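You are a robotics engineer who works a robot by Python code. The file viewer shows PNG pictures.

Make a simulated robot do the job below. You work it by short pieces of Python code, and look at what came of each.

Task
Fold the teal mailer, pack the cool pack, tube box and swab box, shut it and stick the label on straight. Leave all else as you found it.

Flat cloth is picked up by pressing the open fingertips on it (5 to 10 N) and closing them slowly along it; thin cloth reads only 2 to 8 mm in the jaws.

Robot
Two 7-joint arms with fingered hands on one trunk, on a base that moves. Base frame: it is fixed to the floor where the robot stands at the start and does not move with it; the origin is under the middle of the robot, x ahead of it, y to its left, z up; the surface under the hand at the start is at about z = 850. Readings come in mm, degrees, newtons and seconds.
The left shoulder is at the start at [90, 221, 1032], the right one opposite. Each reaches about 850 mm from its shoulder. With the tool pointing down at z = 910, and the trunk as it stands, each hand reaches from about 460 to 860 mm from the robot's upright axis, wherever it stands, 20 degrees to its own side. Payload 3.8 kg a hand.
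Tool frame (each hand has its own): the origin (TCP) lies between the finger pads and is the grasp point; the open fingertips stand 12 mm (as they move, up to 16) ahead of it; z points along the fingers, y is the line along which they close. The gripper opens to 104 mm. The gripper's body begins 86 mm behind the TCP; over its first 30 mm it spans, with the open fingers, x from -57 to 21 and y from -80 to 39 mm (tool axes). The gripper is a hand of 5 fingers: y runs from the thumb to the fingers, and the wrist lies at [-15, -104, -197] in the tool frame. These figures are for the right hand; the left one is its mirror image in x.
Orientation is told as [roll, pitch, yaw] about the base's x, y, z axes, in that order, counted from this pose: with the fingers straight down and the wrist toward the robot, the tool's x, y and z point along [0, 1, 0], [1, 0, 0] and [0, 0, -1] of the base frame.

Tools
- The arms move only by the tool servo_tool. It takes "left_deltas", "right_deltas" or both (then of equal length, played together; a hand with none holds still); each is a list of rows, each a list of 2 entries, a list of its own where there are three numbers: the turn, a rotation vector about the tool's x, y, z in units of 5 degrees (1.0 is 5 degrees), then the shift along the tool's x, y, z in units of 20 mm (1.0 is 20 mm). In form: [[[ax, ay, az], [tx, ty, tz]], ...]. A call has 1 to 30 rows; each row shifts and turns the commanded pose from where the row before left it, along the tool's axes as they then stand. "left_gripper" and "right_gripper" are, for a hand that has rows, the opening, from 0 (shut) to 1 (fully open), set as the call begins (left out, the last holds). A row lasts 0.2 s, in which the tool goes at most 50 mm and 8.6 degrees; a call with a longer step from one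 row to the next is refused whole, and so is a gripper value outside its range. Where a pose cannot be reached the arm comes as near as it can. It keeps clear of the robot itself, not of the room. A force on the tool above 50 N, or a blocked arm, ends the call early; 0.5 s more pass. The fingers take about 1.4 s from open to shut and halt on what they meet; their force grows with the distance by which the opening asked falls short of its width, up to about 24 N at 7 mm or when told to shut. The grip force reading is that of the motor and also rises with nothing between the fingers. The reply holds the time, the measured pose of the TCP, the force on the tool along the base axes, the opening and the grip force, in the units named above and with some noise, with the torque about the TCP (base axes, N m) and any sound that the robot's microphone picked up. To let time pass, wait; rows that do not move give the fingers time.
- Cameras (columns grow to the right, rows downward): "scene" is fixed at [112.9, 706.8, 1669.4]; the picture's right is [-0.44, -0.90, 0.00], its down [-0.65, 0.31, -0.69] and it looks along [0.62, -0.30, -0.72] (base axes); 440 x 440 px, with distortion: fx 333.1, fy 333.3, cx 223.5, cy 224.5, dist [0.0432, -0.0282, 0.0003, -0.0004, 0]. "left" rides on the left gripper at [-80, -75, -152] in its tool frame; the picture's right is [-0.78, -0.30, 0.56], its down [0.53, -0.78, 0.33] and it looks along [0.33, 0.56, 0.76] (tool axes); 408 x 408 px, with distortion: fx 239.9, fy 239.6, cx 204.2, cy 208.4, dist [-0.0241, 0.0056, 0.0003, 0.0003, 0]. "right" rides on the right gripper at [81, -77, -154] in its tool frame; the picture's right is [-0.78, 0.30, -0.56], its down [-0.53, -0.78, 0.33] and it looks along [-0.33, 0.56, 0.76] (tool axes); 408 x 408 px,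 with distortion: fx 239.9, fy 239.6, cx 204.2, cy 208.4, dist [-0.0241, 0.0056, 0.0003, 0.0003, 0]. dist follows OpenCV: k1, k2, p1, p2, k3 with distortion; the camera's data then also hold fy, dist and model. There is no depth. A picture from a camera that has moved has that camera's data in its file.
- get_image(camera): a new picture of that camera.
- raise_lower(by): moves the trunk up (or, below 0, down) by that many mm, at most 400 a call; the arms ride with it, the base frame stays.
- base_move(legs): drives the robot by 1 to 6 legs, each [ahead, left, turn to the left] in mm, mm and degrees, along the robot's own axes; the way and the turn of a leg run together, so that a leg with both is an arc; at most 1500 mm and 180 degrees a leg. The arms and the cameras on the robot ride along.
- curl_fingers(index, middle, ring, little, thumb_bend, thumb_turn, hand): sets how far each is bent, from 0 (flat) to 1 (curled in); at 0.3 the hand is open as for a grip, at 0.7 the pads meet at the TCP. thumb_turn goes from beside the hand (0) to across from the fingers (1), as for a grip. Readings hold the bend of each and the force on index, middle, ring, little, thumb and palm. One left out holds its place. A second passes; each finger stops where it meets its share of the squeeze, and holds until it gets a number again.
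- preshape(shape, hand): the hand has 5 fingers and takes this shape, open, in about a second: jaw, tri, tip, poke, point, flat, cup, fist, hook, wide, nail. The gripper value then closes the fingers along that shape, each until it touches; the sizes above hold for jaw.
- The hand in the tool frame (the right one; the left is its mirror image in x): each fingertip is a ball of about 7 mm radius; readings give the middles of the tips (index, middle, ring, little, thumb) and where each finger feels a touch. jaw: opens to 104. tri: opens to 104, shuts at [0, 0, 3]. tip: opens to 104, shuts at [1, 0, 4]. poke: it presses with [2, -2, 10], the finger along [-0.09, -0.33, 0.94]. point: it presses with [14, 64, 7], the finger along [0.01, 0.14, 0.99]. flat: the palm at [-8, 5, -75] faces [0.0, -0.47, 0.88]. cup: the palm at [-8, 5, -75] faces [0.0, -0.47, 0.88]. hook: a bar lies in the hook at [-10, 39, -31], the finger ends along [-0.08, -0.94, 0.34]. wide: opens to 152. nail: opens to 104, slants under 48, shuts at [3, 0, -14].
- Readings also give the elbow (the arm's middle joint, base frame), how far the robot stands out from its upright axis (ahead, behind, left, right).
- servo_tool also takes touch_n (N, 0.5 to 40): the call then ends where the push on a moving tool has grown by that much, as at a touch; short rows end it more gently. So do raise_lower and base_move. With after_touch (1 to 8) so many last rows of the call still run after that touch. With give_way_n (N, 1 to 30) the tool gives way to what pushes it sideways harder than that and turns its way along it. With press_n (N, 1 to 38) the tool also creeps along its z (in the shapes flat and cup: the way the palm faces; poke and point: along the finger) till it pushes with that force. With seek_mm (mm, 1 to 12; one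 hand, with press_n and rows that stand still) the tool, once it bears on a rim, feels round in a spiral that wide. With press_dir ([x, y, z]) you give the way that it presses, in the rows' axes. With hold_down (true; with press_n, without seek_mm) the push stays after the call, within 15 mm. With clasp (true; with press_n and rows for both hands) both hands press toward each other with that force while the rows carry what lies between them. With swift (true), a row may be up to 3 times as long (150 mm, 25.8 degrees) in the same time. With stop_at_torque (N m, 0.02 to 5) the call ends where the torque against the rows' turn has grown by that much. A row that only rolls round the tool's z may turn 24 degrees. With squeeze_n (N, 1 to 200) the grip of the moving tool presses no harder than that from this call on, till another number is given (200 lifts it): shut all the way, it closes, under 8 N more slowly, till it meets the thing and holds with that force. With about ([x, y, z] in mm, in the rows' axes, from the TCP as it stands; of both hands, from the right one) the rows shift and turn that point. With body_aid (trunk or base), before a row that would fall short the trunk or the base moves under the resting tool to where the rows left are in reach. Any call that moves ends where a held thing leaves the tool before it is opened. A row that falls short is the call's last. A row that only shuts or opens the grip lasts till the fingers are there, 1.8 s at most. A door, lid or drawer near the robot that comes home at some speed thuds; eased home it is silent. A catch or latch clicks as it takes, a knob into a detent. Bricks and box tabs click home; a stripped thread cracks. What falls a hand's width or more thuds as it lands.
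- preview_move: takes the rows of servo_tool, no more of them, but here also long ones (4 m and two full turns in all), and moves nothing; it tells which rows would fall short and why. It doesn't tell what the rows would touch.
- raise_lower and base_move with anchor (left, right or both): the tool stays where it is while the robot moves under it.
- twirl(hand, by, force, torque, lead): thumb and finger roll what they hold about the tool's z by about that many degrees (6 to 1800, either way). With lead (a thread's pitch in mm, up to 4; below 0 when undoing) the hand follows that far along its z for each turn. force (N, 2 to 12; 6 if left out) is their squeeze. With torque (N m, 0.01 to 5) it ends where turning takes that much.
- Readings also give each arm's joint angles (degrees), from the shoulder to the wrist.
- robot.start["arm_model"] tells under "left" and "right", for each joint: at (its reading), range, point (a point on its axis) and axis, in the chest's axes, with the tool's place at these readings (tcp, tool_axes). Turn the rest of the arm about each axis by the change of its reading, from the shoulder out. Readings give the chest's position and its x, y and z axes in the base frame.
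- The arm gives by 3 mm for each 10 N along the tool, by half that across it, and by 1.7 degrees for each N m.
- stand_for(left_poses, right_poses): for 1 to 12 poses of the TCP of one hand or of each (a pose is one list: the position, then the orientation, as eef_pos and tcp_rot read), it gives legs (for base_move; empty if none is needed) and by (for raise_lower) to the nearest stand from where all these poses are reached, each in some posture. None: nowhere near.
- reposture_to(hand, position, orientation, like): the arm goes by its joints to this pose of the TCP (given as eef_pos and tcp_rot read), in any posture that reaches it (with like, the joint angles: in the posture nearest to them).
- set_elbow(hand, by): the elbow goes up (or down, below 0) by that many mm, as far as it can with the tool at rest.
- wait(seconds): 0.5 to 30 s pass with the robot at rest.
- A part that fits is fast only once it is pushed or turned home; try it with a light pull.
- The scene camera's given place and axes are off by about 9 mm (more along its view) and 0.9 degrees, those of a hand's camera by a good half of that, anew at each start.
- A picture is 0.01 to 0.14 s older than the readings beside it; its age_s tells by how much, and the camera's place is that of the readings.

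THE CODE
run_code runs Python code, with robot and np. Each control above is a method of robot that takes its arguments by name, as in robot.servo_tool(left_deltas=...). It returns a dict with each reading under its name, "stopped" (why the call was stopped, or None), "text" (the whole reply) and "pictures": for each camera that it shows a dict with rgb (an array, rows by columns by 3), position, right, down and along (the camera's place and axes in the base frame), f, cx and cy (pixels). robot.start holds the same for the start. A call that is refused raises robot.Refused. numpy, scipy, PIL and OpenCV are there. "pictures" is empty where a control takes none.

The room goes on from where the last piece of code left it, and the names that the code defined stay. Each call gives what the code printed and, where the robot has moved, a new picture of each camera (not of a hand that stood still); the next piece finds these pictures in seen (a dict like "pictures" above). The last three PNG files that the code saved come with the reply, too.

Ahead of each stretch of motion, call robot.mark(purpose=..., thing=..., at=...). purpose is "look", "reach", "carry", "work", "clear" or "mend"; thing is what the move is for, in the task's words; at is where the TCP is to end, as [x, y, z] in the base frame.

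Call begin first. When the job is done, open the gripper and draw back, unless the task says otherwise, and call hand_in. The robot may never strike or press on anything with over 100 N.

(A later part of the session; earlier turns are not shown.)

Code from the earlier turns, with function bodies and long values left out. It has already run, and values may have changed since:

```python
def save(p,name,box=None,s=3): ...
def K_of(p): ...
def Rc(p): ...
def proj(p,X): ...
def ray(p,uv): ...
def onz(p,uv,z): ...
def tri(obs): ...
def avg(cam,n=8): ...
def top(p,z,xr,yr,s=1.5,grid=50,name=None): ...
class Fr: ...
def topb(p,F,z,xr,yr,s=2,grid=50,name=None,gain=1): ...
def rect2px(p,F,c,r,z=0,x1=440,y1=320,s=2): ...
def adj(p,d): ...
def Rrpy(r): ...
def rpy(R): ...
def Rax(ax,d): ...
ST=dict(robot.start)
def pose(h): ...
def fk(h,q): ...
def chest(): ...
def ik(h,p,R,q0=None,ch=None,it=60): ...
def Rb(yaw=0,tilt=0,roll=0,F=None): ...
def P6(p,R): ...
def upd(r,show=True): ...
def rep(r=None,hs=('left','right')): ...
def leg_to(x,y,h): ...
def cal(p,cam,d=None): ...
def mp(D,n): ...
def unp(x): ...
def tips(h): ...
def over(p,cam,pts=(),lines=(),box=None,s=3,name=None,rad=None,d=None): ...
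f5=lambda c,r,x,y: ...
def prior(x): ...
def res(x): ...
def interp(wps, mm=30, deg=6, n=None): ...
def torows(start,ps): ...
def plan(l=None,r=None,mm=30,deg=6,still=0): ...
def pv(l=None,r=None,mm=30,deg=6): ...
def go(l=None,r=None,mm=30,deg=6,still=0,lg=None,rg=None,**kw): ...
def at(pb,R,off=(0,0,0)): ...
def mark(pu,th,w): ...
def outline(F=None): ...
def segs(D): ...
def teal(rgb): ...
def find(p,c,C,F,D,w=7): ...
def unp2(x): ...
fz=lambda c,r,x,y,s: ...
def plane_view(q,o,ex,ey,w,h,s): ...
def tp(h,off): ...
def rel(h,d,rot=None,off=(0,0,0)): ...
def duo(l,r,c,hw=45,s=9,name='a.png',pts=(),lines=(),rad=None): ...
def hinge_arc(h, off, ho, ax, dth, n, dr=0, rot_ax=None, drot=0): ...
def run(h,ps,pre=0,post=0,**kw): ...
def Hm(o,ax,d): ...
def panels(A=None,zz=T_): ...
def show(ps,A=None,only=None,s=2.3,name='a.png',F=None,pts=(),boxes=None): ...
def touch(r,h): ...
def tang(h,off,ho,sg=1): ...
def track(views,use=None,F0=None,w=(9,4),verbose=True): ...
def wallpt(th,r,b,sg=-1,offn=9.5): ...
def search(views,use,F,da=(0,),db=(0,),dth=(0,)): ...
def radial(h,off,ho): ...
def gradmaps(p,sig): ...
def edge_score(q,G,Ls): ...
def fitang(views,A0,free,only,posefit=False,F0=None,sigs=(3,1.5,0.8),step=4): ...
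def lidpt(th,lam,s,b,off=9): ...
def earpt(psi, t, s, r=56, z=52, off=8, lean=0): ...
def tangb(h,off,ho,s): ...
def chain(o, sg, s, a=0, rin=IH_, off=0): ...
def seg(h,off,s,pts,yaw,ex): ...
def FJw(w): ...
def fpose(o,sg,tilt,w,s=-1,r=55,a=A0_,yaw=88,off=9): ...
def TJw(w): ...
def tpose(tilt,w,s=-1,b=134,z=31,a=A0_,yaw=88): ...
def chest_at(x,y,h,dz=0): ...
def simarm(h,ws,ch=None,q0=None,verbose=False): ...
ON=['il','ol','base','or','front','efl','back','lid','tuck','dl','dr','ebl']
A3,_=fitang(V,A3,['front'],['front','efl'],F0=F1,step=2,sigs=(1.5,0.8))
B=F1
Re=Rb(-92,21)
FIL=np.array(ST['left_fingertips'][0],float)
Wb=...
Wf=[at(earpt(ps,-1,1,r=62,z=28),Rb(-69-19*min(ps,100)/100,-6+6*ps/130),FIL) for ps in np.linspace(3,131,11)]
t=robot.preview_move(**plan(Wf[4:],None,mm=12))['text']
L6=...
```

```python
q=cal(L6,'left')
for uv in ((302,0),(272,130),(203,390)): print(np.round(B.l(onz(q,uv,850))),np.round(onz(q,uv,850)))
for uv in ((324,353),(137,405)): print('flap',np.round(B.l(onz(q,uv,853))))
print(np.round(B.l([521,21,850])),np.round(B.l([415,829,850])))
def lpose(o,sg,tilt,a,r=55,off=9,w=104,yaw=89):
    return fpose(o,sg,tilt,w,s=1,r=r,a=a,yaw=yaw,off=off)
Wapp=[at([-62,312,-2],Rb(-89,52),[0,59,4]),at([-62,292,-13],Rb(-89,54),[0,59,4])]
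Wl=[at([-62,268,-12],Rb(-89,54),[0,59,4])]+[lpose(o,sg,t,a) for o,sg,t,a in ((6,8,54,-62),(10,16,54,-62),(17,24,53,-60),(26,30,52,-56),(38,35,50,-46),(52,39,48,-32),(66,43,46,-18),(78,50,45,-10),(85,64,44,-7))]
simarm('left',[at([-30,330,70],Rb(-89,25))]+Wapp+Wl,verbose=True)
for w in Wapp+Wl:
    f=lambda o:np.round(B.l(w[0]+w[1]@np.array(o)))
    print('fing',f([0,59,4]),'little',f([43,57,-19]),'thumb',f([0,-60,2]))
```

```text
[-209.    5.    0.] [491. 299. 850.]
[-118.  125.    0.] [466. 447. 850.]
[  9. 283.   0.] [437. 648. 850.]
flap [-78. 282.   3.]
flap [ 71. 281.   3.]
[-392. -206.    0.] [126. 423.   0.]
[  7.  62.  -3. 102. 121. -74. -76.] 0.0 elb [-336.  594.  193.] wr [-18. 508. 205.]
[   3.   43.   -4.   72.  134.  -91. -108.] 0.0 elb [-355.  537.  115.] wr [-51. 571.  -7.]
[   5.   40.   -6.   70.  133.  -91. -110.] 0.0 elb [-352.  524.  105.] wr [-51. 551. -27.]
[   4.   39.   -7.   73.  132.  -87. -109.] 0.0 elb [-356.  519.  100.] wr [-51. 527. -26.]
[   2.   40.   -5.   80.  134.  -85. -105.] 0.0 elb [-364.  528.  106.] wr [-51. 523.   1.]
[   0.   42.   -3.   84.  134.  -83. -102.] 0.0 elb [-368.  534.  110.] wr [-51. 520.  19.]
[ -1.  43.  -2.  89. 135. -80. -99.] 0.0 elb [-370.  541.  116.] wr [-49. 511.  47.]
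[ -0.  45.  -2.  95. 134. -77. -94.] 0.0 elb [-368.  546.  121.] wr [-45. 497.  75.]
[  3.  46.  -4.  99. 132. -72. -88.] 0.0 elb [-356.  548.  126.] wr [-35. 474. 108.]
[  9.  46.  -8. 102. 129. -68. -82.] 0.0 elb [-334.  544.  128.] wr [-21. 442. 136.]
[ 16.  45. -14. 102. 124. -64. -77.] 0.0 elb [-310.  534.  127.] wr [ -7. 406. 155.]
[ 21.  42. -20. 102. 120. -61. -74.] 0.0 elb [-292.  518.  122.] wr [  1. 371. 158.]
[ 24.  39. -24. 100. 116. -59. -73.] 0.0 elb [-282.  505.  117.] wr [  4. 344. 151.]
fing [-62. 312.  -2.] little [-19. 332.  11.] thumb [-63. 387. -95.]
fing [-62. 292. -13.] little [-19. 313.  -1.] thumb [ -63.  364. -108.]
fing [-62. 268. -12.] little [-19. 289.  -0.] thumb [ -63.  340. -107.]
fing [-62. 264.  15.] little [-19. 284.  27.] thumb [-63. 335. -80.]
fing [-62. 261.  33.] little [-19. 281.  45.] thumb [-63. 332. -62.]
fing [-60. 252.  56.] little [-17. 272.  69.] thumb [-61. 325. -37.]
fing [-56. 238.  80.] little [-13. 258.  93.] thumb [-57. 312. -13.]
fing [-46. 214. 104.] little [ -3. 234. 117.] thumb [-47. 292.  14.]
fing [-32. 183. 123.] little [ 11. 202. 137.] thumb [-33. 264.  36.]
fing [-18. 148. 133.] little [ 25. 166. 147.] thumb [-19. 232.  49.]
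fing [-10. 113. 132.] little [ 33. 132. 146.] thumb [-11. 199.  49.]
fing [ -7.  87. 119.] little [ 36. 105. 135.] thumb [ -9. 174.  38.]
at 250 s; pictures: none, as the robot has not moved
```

```python
Wb=[at(earpt(96,-1,1,r=62,z=30),Rb(-88,0),FIL),at([-24,190,50],Rb(-88,8),FIL),at([-48,340,48],Rb(-89,30))]
mark('reach','teal mailer',Wapp[-1])
r=go(Wb,None,mm=26)
r=upd(robot.preshape(shape='jaw',hand='left'),False)
pc=np.array([-12,0,10.]); c=tp('right',pc)
wr=[at(c,Rb(84,3.5,16),pc)]
print(simarm('right',wr))
R_=pose('right')[1]
mark('work','teal mailer',wr[-1])
r=go(None,wr,mm=5,deg=2,still=2,press_n=18,hold_down=True,press_dir=[float(v) for v in wr[0][1].T@[0,0,-1]]); print(touch(r,'right'))
L7=avg('left',3); R7=avg('right',3); S7=avg('scene',5); V=[(S7,'scene'),(L7,'left'),(R7,'right')]
A3=dict(A3,front=85,back=87,lid=2,ebl=88,efl=85)
_,F1=fitang(V,A3,[],['il','ol','or'],F0=B,posefit=True,sigs=(1.5,0.8),step=3)
A3,_=fitang(V,A3,['back','lid'],['back','lid','tuck','dl'],F0=F1,step=5)
A3,_=fitang(V,A3,['front','efl','ebl'],['front','efl','ebl'],F0=F1,step=3,sigs=(1.5,0.8))
show([(S7,'scene'),(L7,'left')],A3,F=F1,name='b.png',boxes=[(120,150,350,400),(60,0,400,340)],only=ON)
show([(R7,'right')],A3,F=F1,name='a.png',only=ON)
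```

```text
| right_still pressing with: 18
  | left joints allow a turn about the tool's z of: [120.0, -70.0]
l t251.8 B [-46.5 340.5  48.2] rpy [  0.  -30.1 -89. ] F [ 0.1 -1.   0.3] w 158.6 ff [0.0, 0.0, 0.1, 0.0, 0.1, 0.0] elb z 1019.6
r t251.8 B [ -7.7 -37.2  14.1] rpy [ 7.4 -0.5 82.6] F [ 0.   0.3 18.9] w 59.5 ff [0.0, 8.0, 1.7, 0.0, 8.8, 0.1] elb z 1014.0
  err left [1.5 0.5 0.2] 0.1
[(0, 23, 6)]
  | left_mean force: [0.0, -0.12, -0.21]
  | right_mean force: [0.91, 1.11, 18.02]
  | right_still pressing with: 18
  | right joints allow a turn about the tool's z of: [230.0, -50.0]
l t254.3 B [-46.7 340.7  48.5] rpy [  0.  -29.8 -89. ] F [-0.4  1.1 -0.2] w 102.0 ff [0.0, 0.0, 0.0, 0.0, 0.0, 0.1] elb z 1022.8
r t254.3 B [ -5.6 -38.4  16. ] rpy [15.7 -3.4 83.7] F [ 1.5  0.6 17.2] w 59.0 ff [0.0, 0.1, 6.7, 0.1, 11.5, 0.0] elb z 1022.3
  err right [ 0.3 -0.   0.5] 0.4
['right_touch: [-, -, [-31.0, 38.7, 7.8], -, [-3.5, -38.3, 11.7]]']
{} [-3.2  3.6  0. ] -0.75
{'back': 92.1, 'lid': -5.6} [0. 0. 0.] 0.0
{'front': 86.6, 'efl': 92.1, 'ebl': 89.8} [0. 0. 0.] 0.0
at 254 s; pictures: scene, right, left, b.png, a.png
```

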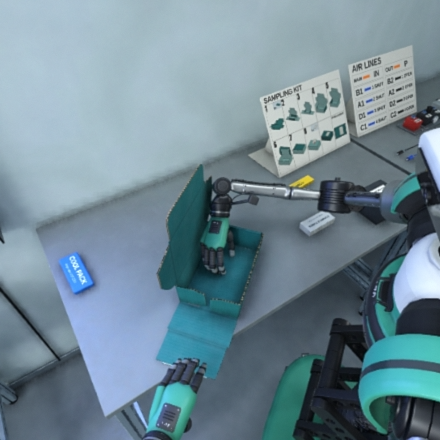

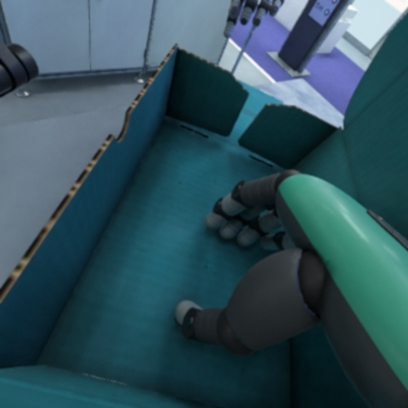

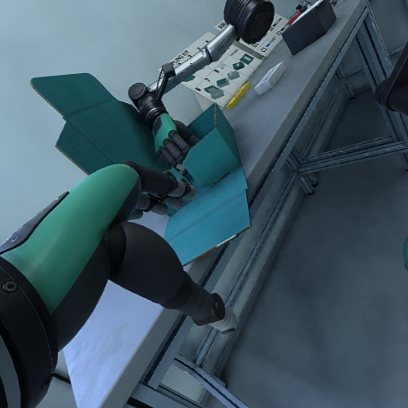

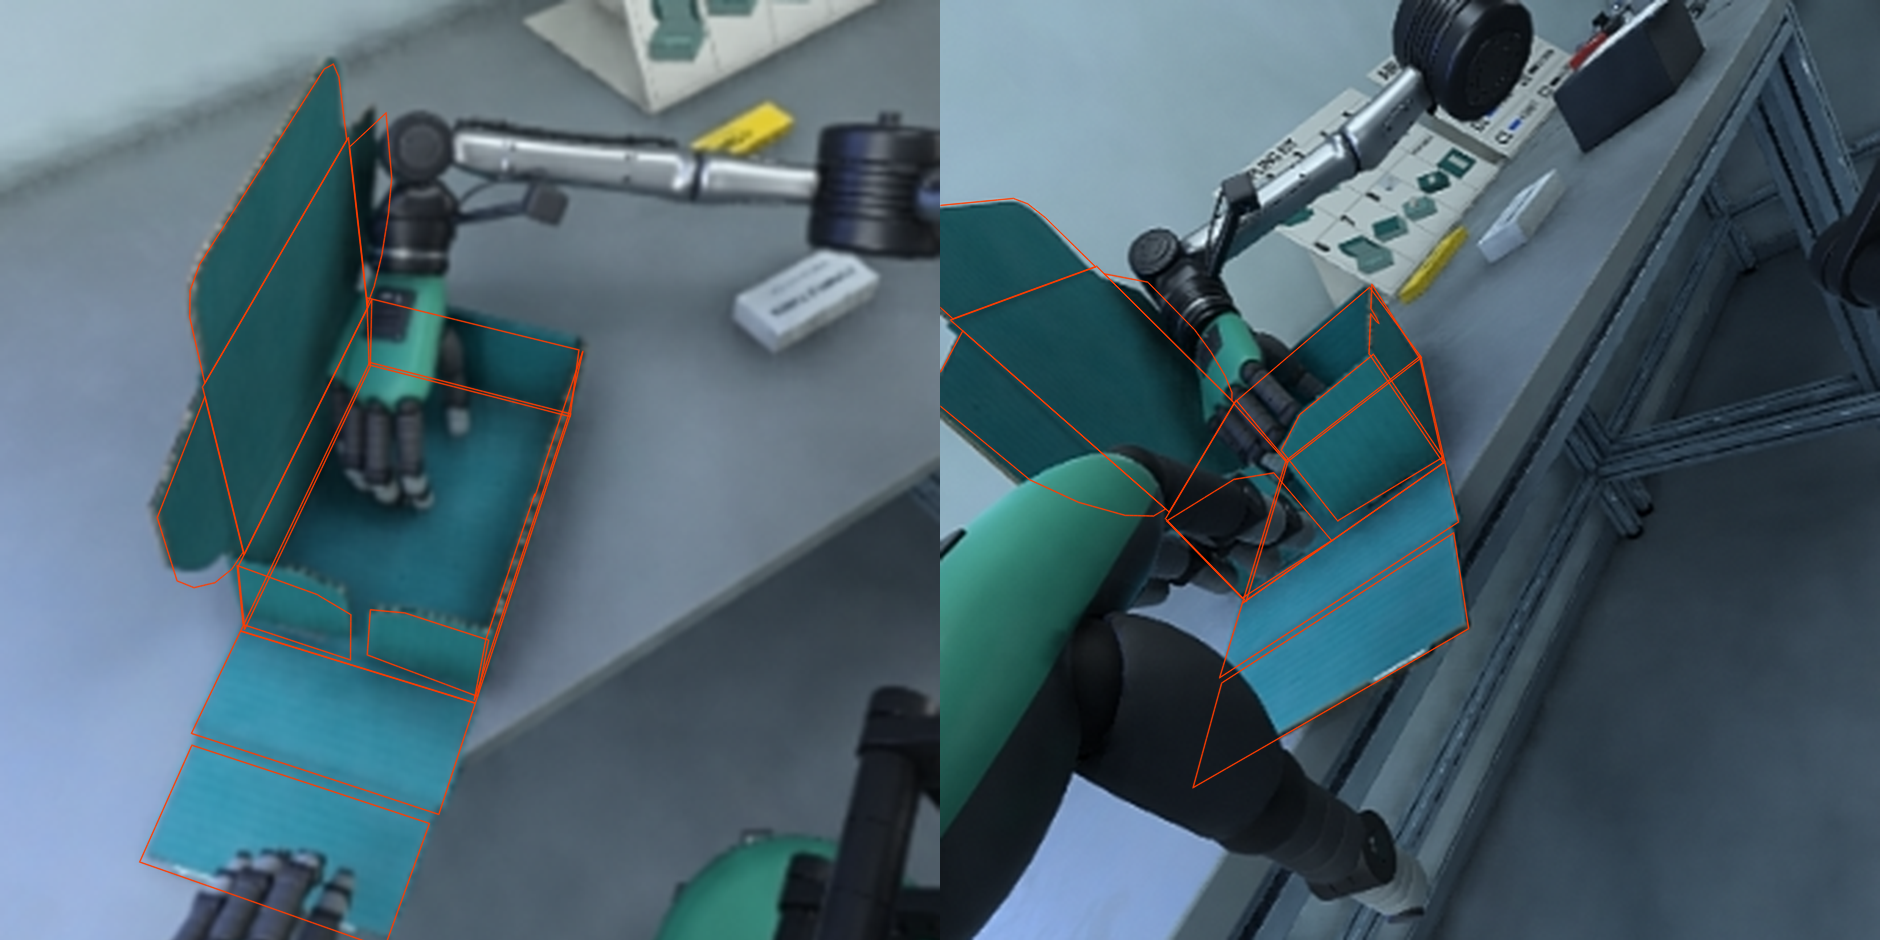

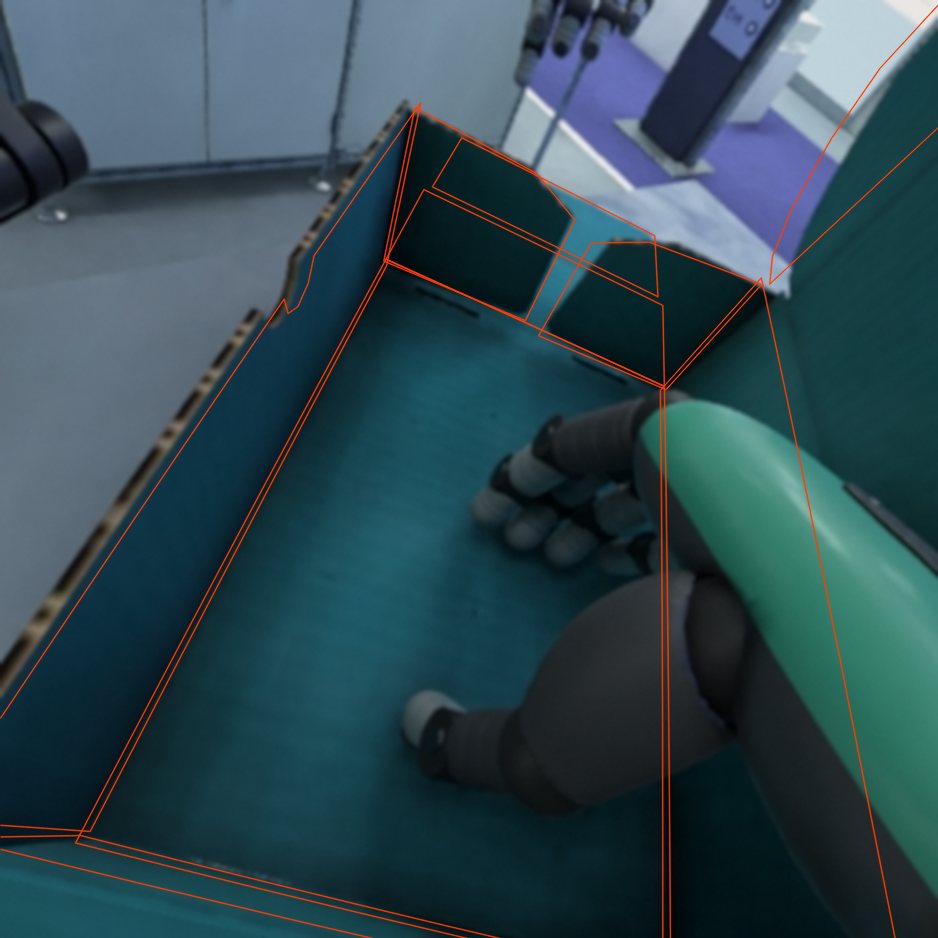

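```python
B=F1
FC=[0,59,4]
Wapp=[at([-56,318,30],Rb(-89,45),FC),at([-58,304,-6],Rb(-89,53),FC),at([-58,292,-13],Rb(-89,54),FC)]
Wl=[at([-58,268,-12],Rb(-89,54),FC)]+[lpose(o,sg,t,a) for o,sg,t,a in ((6,8,54,-58),(10,16,54,-58),(17,24,53,-57),(26,30,52,-54),(38,35,50,-46),(52,39,48,-32),(66,43,46,-18),(78,50,45,-10),(85,64,44,-7))]
t=robot.preview_move(**plan(Wapp+Wl,None))['text']; print(t)
if 'every row' in t:
    r=go(Wapp,None,mm=20,lg=1.0)
    mark('work','teal mailer',Wl[-1])
    r=go(Wl[:4],None,mm=9); print(touch(r,'left'))
    L6=avg('left',2); S6=avg('scene',2)
    show([(S6,'scene'),(L6,'left')],dict(A3,ol=17,sl=12,il=12),name='b.png',boxes=[(120,230,290,400),(100,60,340,300)],only=['ol','il'])
```

```text
every row is in reach
left fingertips at the last pose, as now bent (base frame): [[560.0, 499.0, 970.0], [573.0, 511.0, 970.0], [583.0, 525.0, 973.0], [582.0, 546.0, 985.0], [501.0, 561.0, 889.0]]
  | right_still pressing with: 18
  | left joints allow a turn about the tool's z of: [80.0, -240.0]
l t256.2 B [-61.1 329.2 -57.2] rpy [ -0.8 -54.  -88.5] F [-0.3 -0.3  0.1] w 102.0 ff [0.1, 0.1, 0.0, 0.1, 0.1, 0.0] elb z 948.4
r t256.2 B [ -1.8 -42.2  15.9] rpy [15.7 -3.4 84.5] F [ 0.4  1.1 17.8] w 59.1 ff [0.1, 0.0, 7.5, 0.1, 10.2, 0.0] elb z 1020.5
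  err left [-2.4 -0.7  1.2] 0.5
  | right_still pressing with: 18
  | left joints allow a turn about the tool's z of: [100.0, -90.0]
l t258.7 B [-59.4 291.2  11.5] rpy [ -0.1 -53.3 -88.6] F [-0.8  0.9 -0.1] w 101.9 ff [0.0, 0.8, 0.1, 0.0, 0.0, 0.0] elb z 956.1
r t258.7 B [ -1.7 -44.4  16.7] rpy [15.5 -3.1 84.5] F [ 2.  -2.1 19.9] w 60.9 ff [0.0, 0.0, 7.7, 0.0, 11.4, 0.0] elb z 1021.2
  err left [-1.7  0.6 -0.2] 0.4
['left_touch: [-, [11.3, 72.6, -8.4], -, -, -]']
at 259 s; pictures: scene, left, b.png
```

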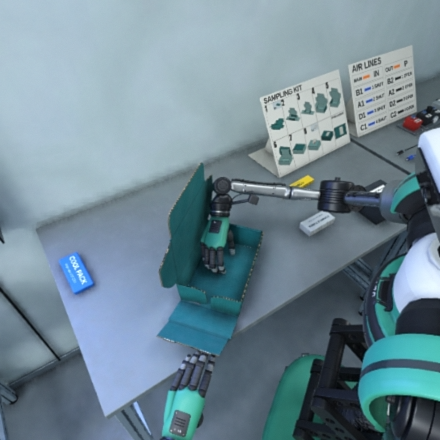

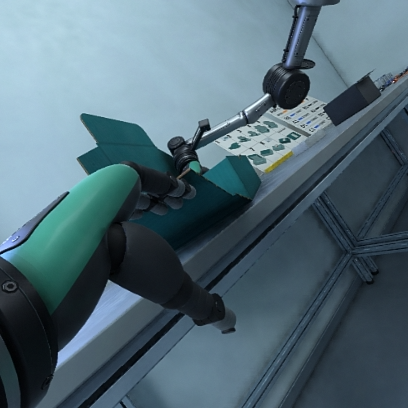

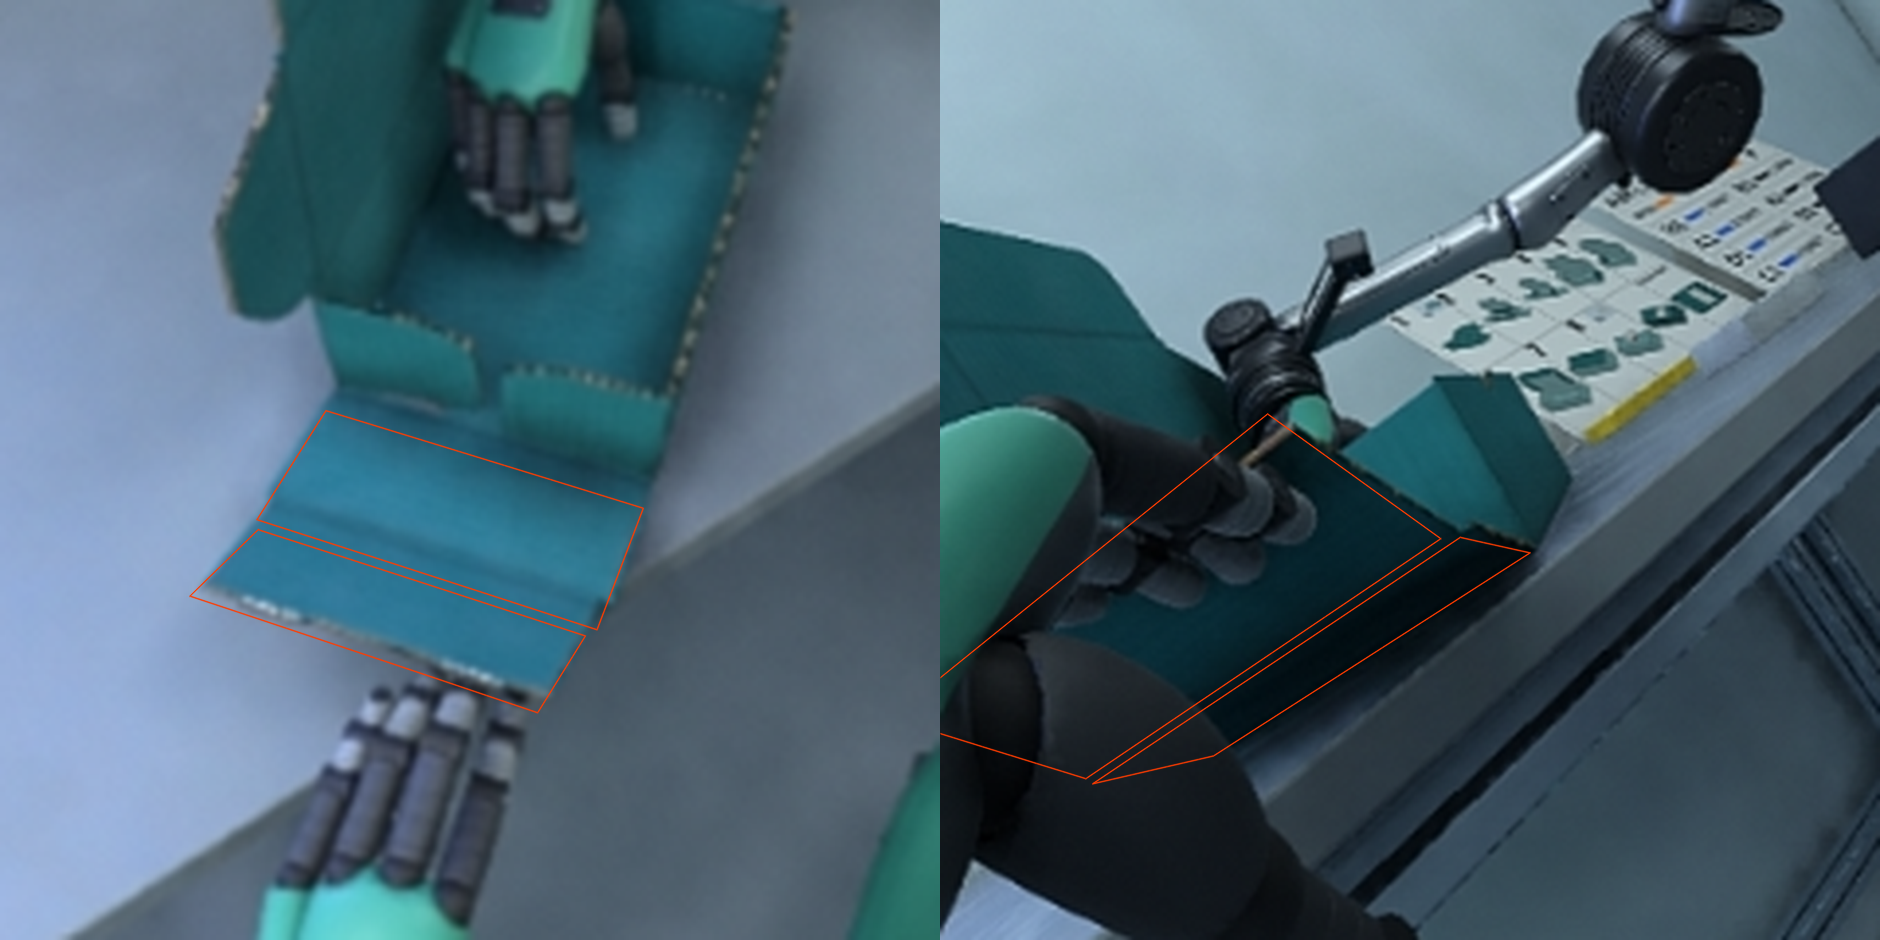

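```python
L7=avg('left',3); R7=avg('right',3); S7=avg('scene',5); V=[(S7,'scene'),(L7,'left'),(R7,'right')]
A4=dict(A3,ol=17,sl=12,il=12,back=88,lid=-2)
_,F1=fitang(V,A4,[],['base','or','front','efl','ebl'],F0=Fr(*B.w([0,-8,0])[:2],B.th,850),posefit=True,sigs=(1.5,0.8),step=3)
print(np.round(B.l(F1.o),1),F1.th-B.th)
A4,_=fitang(V,A4,['ol','sl','il'],['ol','il'],F0=F1,step=4,sigs=(1.5,0.8))
show([(S7,'scene'),(R7,'right')],A4,F=F1,name='b.png',boxes=[(130,190,300,360),(0,0,408,408)],only=['base','or','front','efl','ebl','ol','il'])
```

```text
{} [ 0.6 -0.1  0. ] 0.78
[ 0.6 -8.1  0. ] 0.7790765649315503
{'ol': 22.1, 'sl': -29.7, 'il': 47.8} [0. 0. 0.] 0.0
at 259 s; pictures: b.png
```

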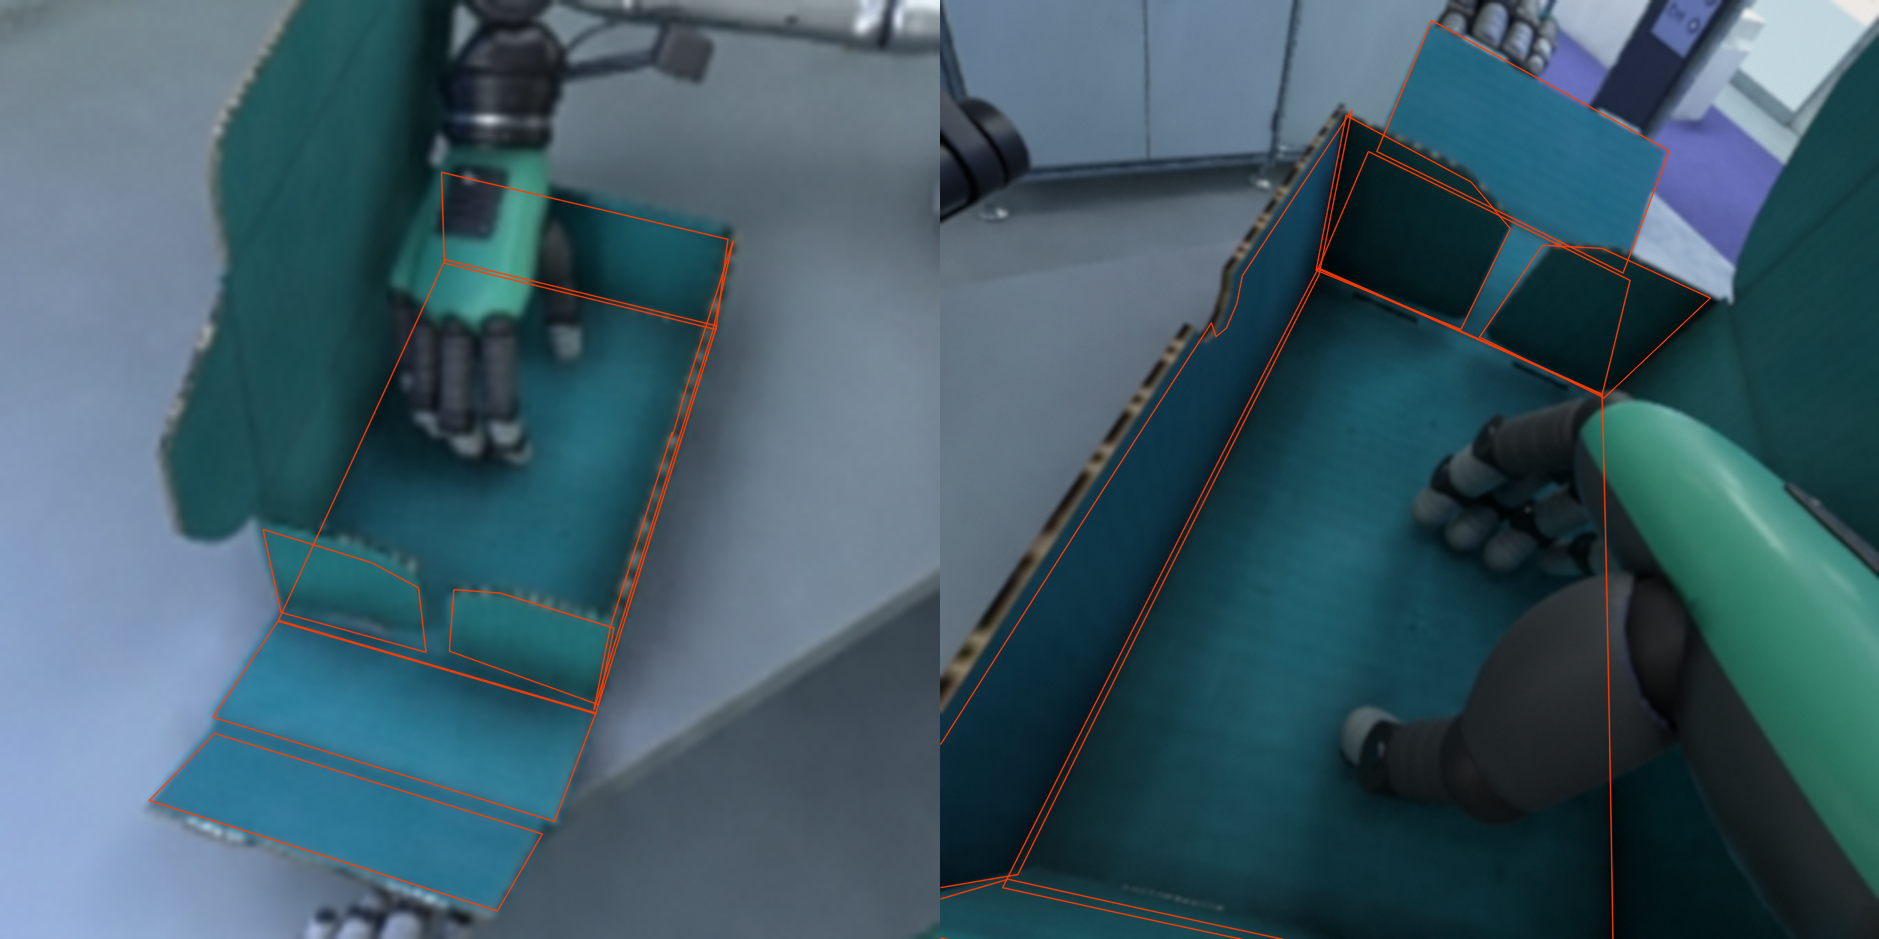

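```python
B=F1
Wl=[lpose(o,sg,t,a,r=54) for o,sg,t,a in ((26,26,52,-55),(38,33,50,-46),(52,39,48,-32),(66,44,46,-18),(78,52,45,-10),(85,64,44,-7))]
mark('work','teal mailer',Wl[-1])
r=go(Wl[:3],None,mm=11); print(touch(r,'left'))
R6=avg('right',1)
if ST['left_finger forces'][1]+ST['left_finger forces'][0]+ST['left_finger forces'][2]>0.4 and np.linalg.norm(ST['left_ft_force'])<5:
    r=go(Wl[3:],None,mm=11); print(touch(r,'left'))
L7=avg('left',2); R7=avg('right',2); S7=avg('scene',2)
show([(L7,'left'),(R7,'right')],dict(A4,ol=85,sl=32,il=32),name='b.png',only=['ol','il','front','back'])
save(R6,'a.png',s=2)
```

```text
| right_still pressing with: 18
  | left joints allow a turn about the tool's z of: [120.0, -60.0]
l t261.2 B [-31.4 225.5  80.7] rpy [  0.4 -47.9 -89.3] F [-0.9  1.4 -0.2] w 102.0 ff [0.1, 1.1, 0.0, 0.0, 0.1, 0.0] elb z 964.9
r t261.2 B [ -3.  -36.   16.7] rpy [15.6 -3.1 83.7] F [ 1.4 -3.8 17.5] w 61.6 ff [0.0, 0.0, 7.2, 0.1, 9.8, 0.1] elb z 1021.2
  err left [ 1.3  0.3 -0.3] 0.3
['left_touch: [-, [7.5, 62.7, 10.5], -, -, -]']
  | right_still pressing with: 18
  | left joints allow a turn about the tool's z of: [130.0, -40.0]
l t263.7 B [ -7.7 131.9  82.3] rpy [  0.  -44.4 -89.3] F [0.3 3.5 1.3] w 102.0 ff [0.0, 2.6, 0.0, 0.0, 0.1, 0.0] elb z 953.1
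r t263.7 B [ -3.  -35.8  16.7] rpy [15.5 -3.1 83.7] F [ 0.9 -4.2 19.8] w 61.5 ff [0.0, 0.0, 7.7, 0.1, 11.2, 0.0] elb z 1021.2
  err left [ 0.1 -0.8  1.4] 0.5
['left_touch: [-, [7.4, 61.7, 11.1], -, -, -]']
at 264 s; pictures: scene, left, b.png, a.png
```

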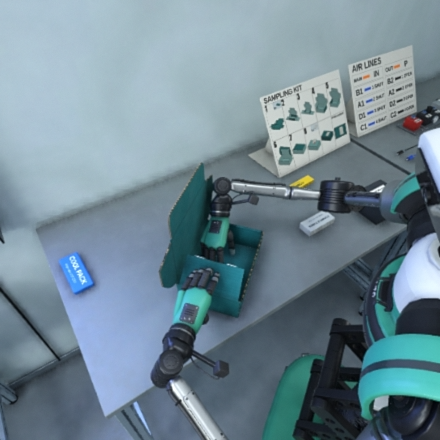

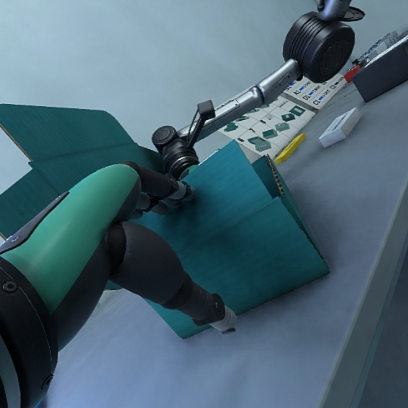

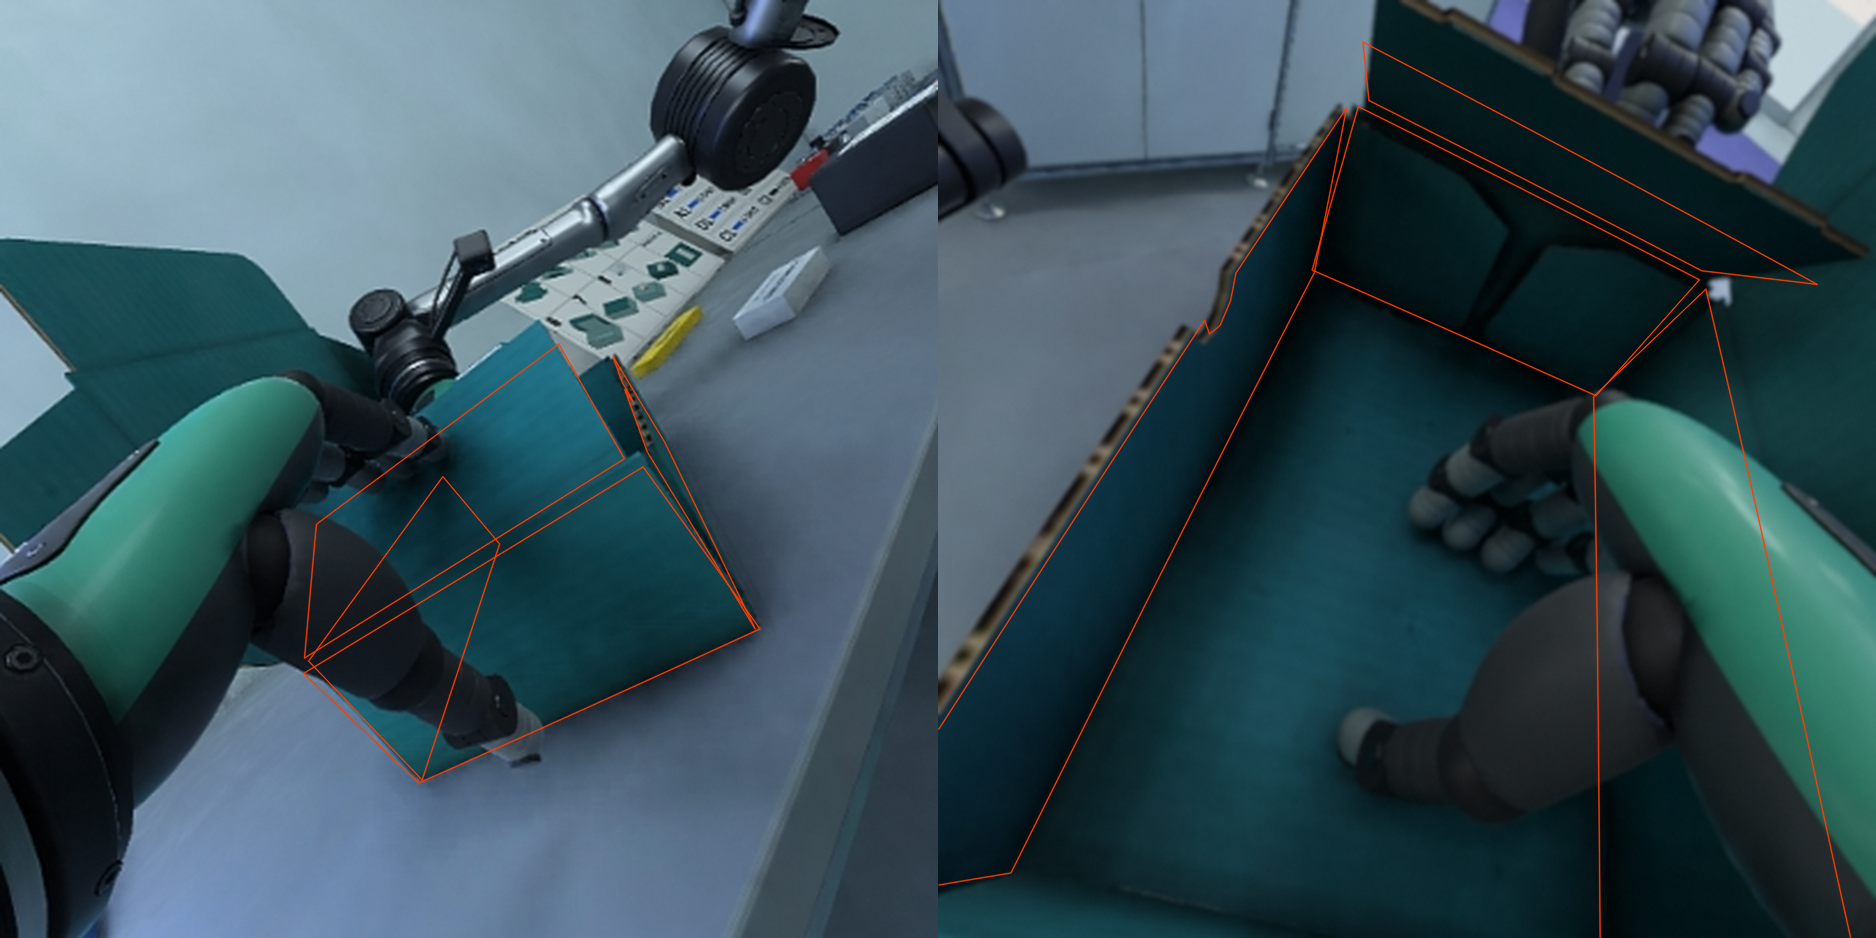

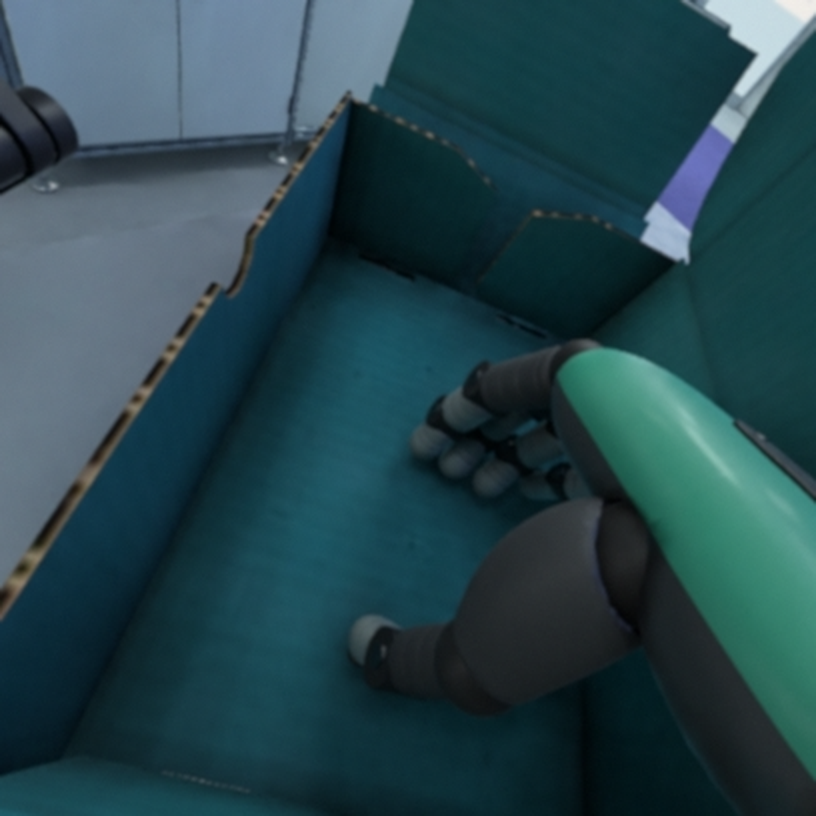

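```python
def tipsB(h): print(np.round([B.l(t) for t in tips(h)],1).tolist(),ST[h+'_bend'])
w=[lpose(90,68,42,-6,r=55),lpose(90,80,39,-6,r=56),lpose(90,92,36,-6,r=57)]
mark('work','teal mailer',at([-6,121,28],Rb(-89,0)))
r=go(w,None,mm=11); print(touch(r,'left')); tipsB('left')
if np.linalg.norm(ST['left_ft_force'])<8:
    r=upd(robot.curl_fingers(hand='left',index=0.43,middle=0.43,ring=0.43,little=0.4,thumb_bend=0.55)); print(touch(r,'left')); tipsB('left')
```

```text
| right_still pressing with: 18
  | left joints allow a turn about the tool's z of: [140.0, -190.0]
l t264.8 B [ -6.9 114.5  56.4] rpy [  0.1 -35.5 -88.9] F [-0.2  0.5  1.3] w 101.1 ff [0.5, 1.5, 0.0, 0.0, 0.0, 0.1] elb z 961.3
r t264.8 B [ -3.  -35.9  16.7] rpy [15.5 -3.1 83.7] F [ 1.7 -2.5 18.3] w 61.5 ff [0.1, 0.0, 7.7, 0.0, 11.2, 0.0] elb z 1021.2
  err left [-0.   1.1 -1.5] 0.5
['left_touch: [[-5.8, 56.0, 7.8], [10.5, 57.0, 8.4], -, -, -]']
[[-11.1, 65.2, 88.8], [5.1, 64.1, 87.9], [22.1, 66.6, 91.5], [37.5, 80.4, 105.0], [-7.7, 161.2, 20.1]] [0.31, 0.29, 0.3, 0.31, 0.3, 0.97]
  | left_mean force: [0.74, -0.69, 3.36]
  | right_mean force: [3.24, -0.24, 19.0]
  | right_still pressing with: 18
l t266.1 B [ -7.5 112.3  58.2] rpy [  0.3 -35.6 -89.1] F [-0.5 -2.   5.1] w 57.6 ff [0.0, 5.4, 0.1, 0.0, 1.0, 0.0] elb z 962.3
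r t266.1 B [ -3.2 -36.   16.7] rpy [15.5 -3.1 83.7] F [ 1.8 -2.7 17.7] w 61.3 ff [0.0, 0.0, 7.0, 0.0, 11.6, 0.1] elb z 1021.2
['left_touch: [-, [12.0, 39.8, 10.5], -, -, [-5.3, -23.4, 7.4]]']
[[-12.7, 74.5, 78.7], [4.3, 76.7, 79.0], [21.0, 79.6, 82.6], [35.1, 85.9, 95.4], [-13.1, 133.8, 38.3]] [0.42, 0.44, 0.44, 0.44, 0.49, 0.98]
at 266 s; pictures: scene, left
```

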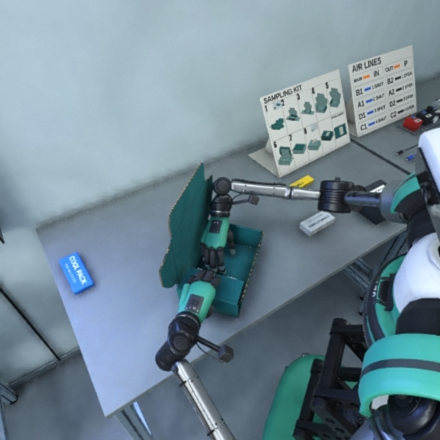

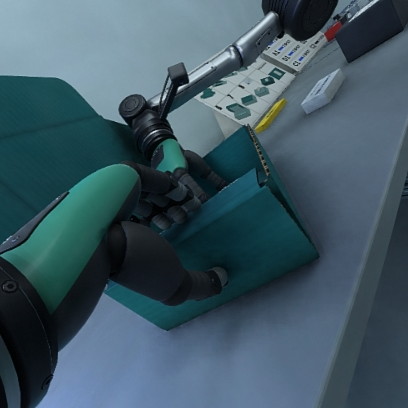

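```python
T=np.array(ST['left_fingertips'][4],float)
w=[at([-10,134,38],Rb(-89,13),T)]
r=go(w,None,mm=8,deg=4); print(touch(r,'left')); tipsB('left')
R6=avg('right',2)
if not r['stopped'] and max(ST['left_finger forces'])<7:
    r=upd(robot.curl_fingers(hand='left',index=0.63,middle=0.63,ring=0.63,little=0.55)); print(touch(r,'left')); tipsB('left')
R7=avg('right',2)
show([(R6,'right'),(R7,'right')],dict(A4,ol=90,sl=75,il=75),name='b.png',only=['ol'],boxes=[(120,0,370,250)]*2)
```

```text
STOPPED: stopped in row 4 (left hand): the held thing left the tool; the commanded pose is now the measured one
  | right_still pressing with: 18
  | left joints allow a turn about the tool's z of: [140.0, -140.0]
  | stopped in row 4 (left hand): the held thing left the tool; the commanded pose is now the measured one
l t267.5 B [ -5.6 110.1  53.9] rpy [ -0.1 -27.2 -89.2] F [ 0.3 -0.9  0.9] w 56.5 ff [1.1, 0.6, 0.1, 0.0, 0.0, 0.0] elb z 973.7
r t267.5 B [ -3.  -35.9  16.7] rpy [15.5 -3.1 83.7] F [ 2.  -2.4 19.3] w 61.5 ff [0.0, 0.1, 7.0, 0.0, 11.8, 0.0] elb z 1021.2
  err left [-1.3  3.6  5.8] 14.2
['left_touch: [[-5.8, 40.2, 7.0], [10.3, 40.1, 9.0], -, -, -]']
[[-11.3, 68.9, 70.2], [5.0, 68.3, 69.8], [21.8, 72.4, 73.6], [36.9, 77.6, 85.8], [-10.5, 132.6, 38.8]] [0.41, 0.41, 0.43, 0.44, 0.49, 0.98]
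at 267 s; pictures: scene, left, b.png
```

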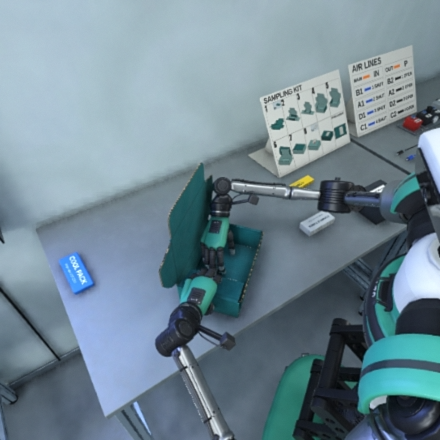

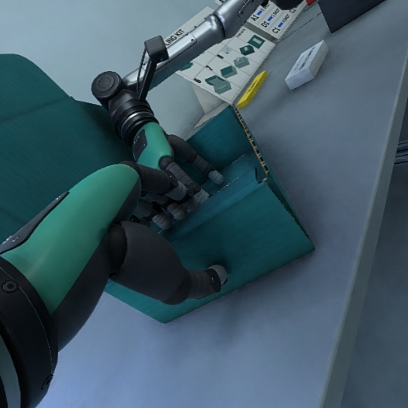

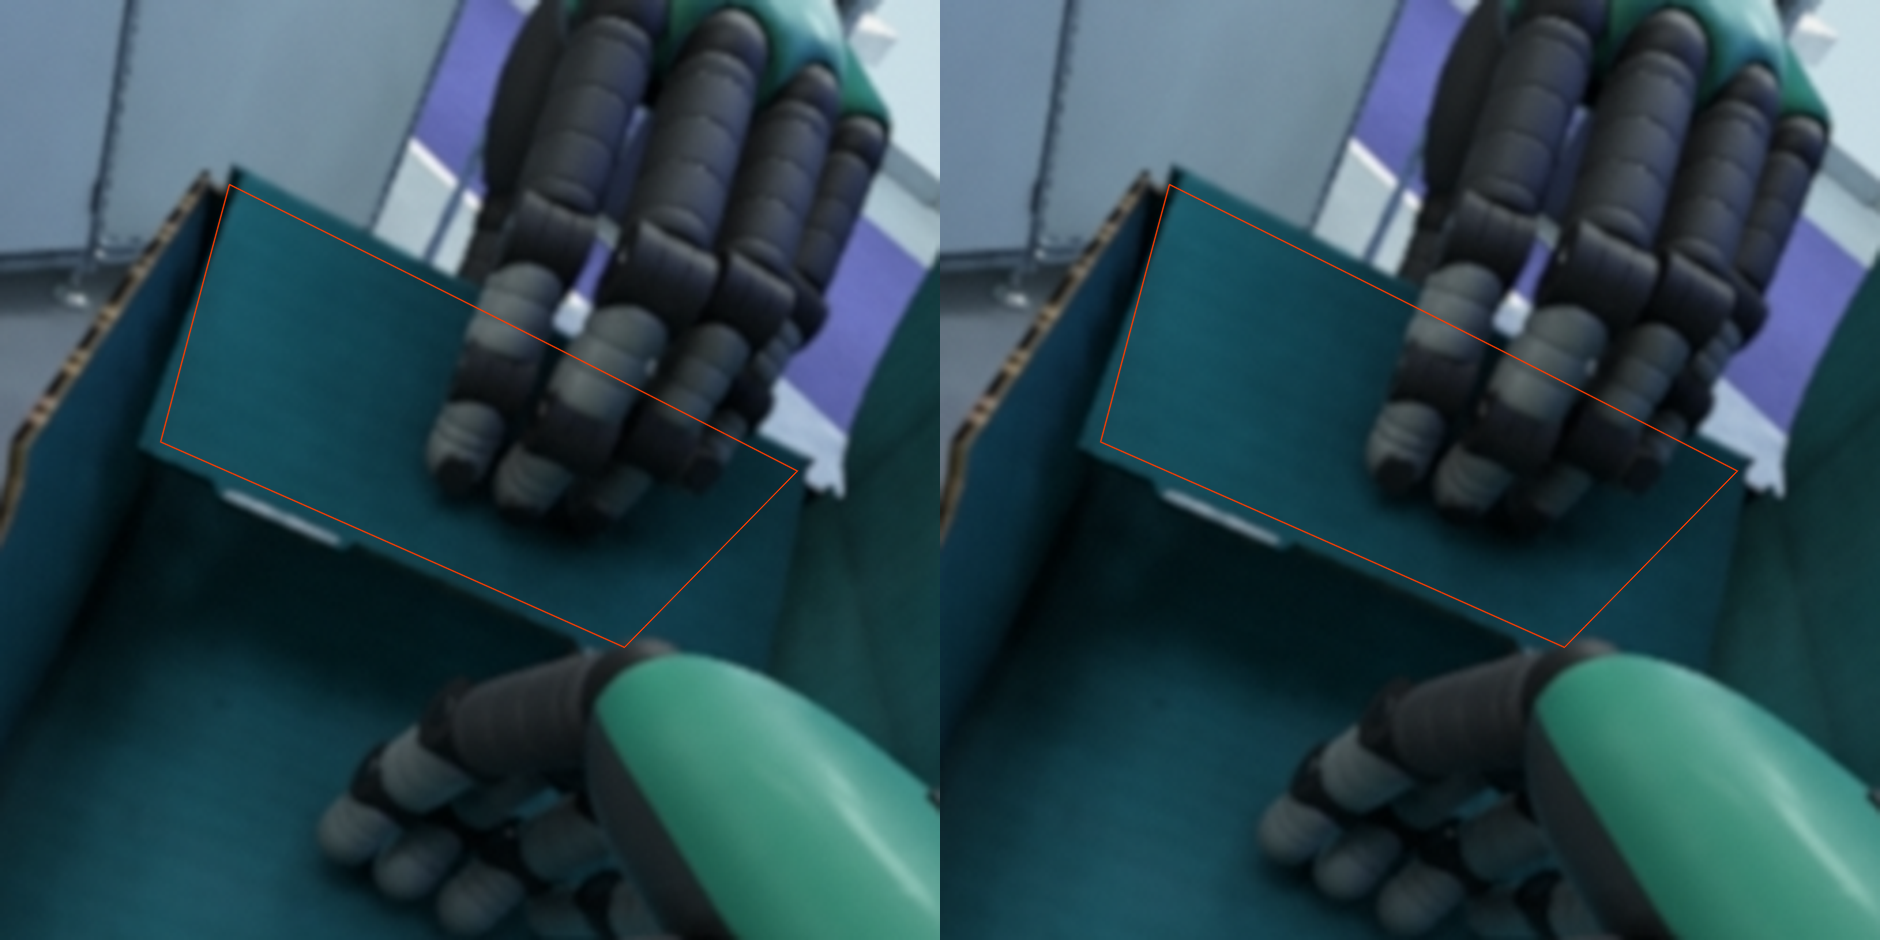

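```python
T=np.array(ST['left_fingertips'][4],float)
w=[at([-10,133,37],Rb(-89,13),T)]
r=go(w,None,mm=8,deg=4); print(touch(r,'left')); tipsB('left')
if max(ST['left_finger forces'])<7:
    r=upd(robot.curl_fingers(hand='left',index=0.62,middle=0.62,ring=0.62,little=0.55)); print(touch(r,'left')); tipsB('left')
R7=avg('right',2); L7=avg('left',2)
show([(L7,'left'),(R7,'right')],dict(A4,ol=90,sl=75,il=75),name='b.png',only=['ol','il'],boxes=[(100,100,350,350),(120,0,370,250)])
```

```text
| right_still pressing with: 18
  | left joints allow a turn about the tool's z of: [150.0, -130.0]
l t268.8 B [ -6.1 108.8  45.5] rpy [ -0.1 -13.1 -88.9] F [-1.  -0.7  1.7] w 55.5 ff [1.7, 0.1, 0.1, 0.1, 0.0, 0.1] elb z 991.2
r t268.8 B [ -3.1 -36.   16.7] rpy [15.5 -3.1 83.7] F [ 1.1 -2.8 18.3] w 61.5 ff [0.0, 0.0, 7.6, 0.0, 11.2, 0.0] elb z 1021.2
  err left [-1.   1.4 -0.6] 0.2
['left_touch: [[-6.2, 38.9, 7.7], -, -, -, -]']
[[-11.7, 66.3, 51.9], [6.2, 62.0, 51.1], [21.6, 67.6, 55.4], [36.7, 69.8, 68.4], [-11.1, 134.3, 36.4]] [0.42, 0.39, 0.43, 0.44, 0.49, 0.98]
  | left_mean force: [2.0, -1.96, 1.17]
  | right_mean force: [2.82, -0.2, 18.89]
  | right_still pressing with: 18
l t270.1 B [ -4.8 106.2  43.9] rpy [ -0.1 -13.1 -89.1] F [ 0.1 -3.8 -0.1] w 37.8 ff [0.0, 3.0, 0.4, 0.0, 0.0, 0.0] elb z 991.7
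r t270.1 B [ -3.1 -36.1  16.7] rpy [15.5 -3.1 83.7] F [ 1.9 -2.5 19.1] w 61.1 ff [0.0, 0.1, 7.0, 0.1, 11.7, 0.0] elb z 1021.2
['left_touch: [-, [11.4, 13.7, 5.0], [27.8, 12.2, 2.4], -, -]']
[[-9.7, 80.2, 45.7], [6.7, 87.7, 44.1], [23.5, 88.9, 48.0], [38.1, 81.5, 63.4], [-9.8, 131.7, 34.8]] [0.55, 0.62, 0.62, 0.55, 0.56, 0.98]
at 271 s; pictures: scene, left, b.png
```

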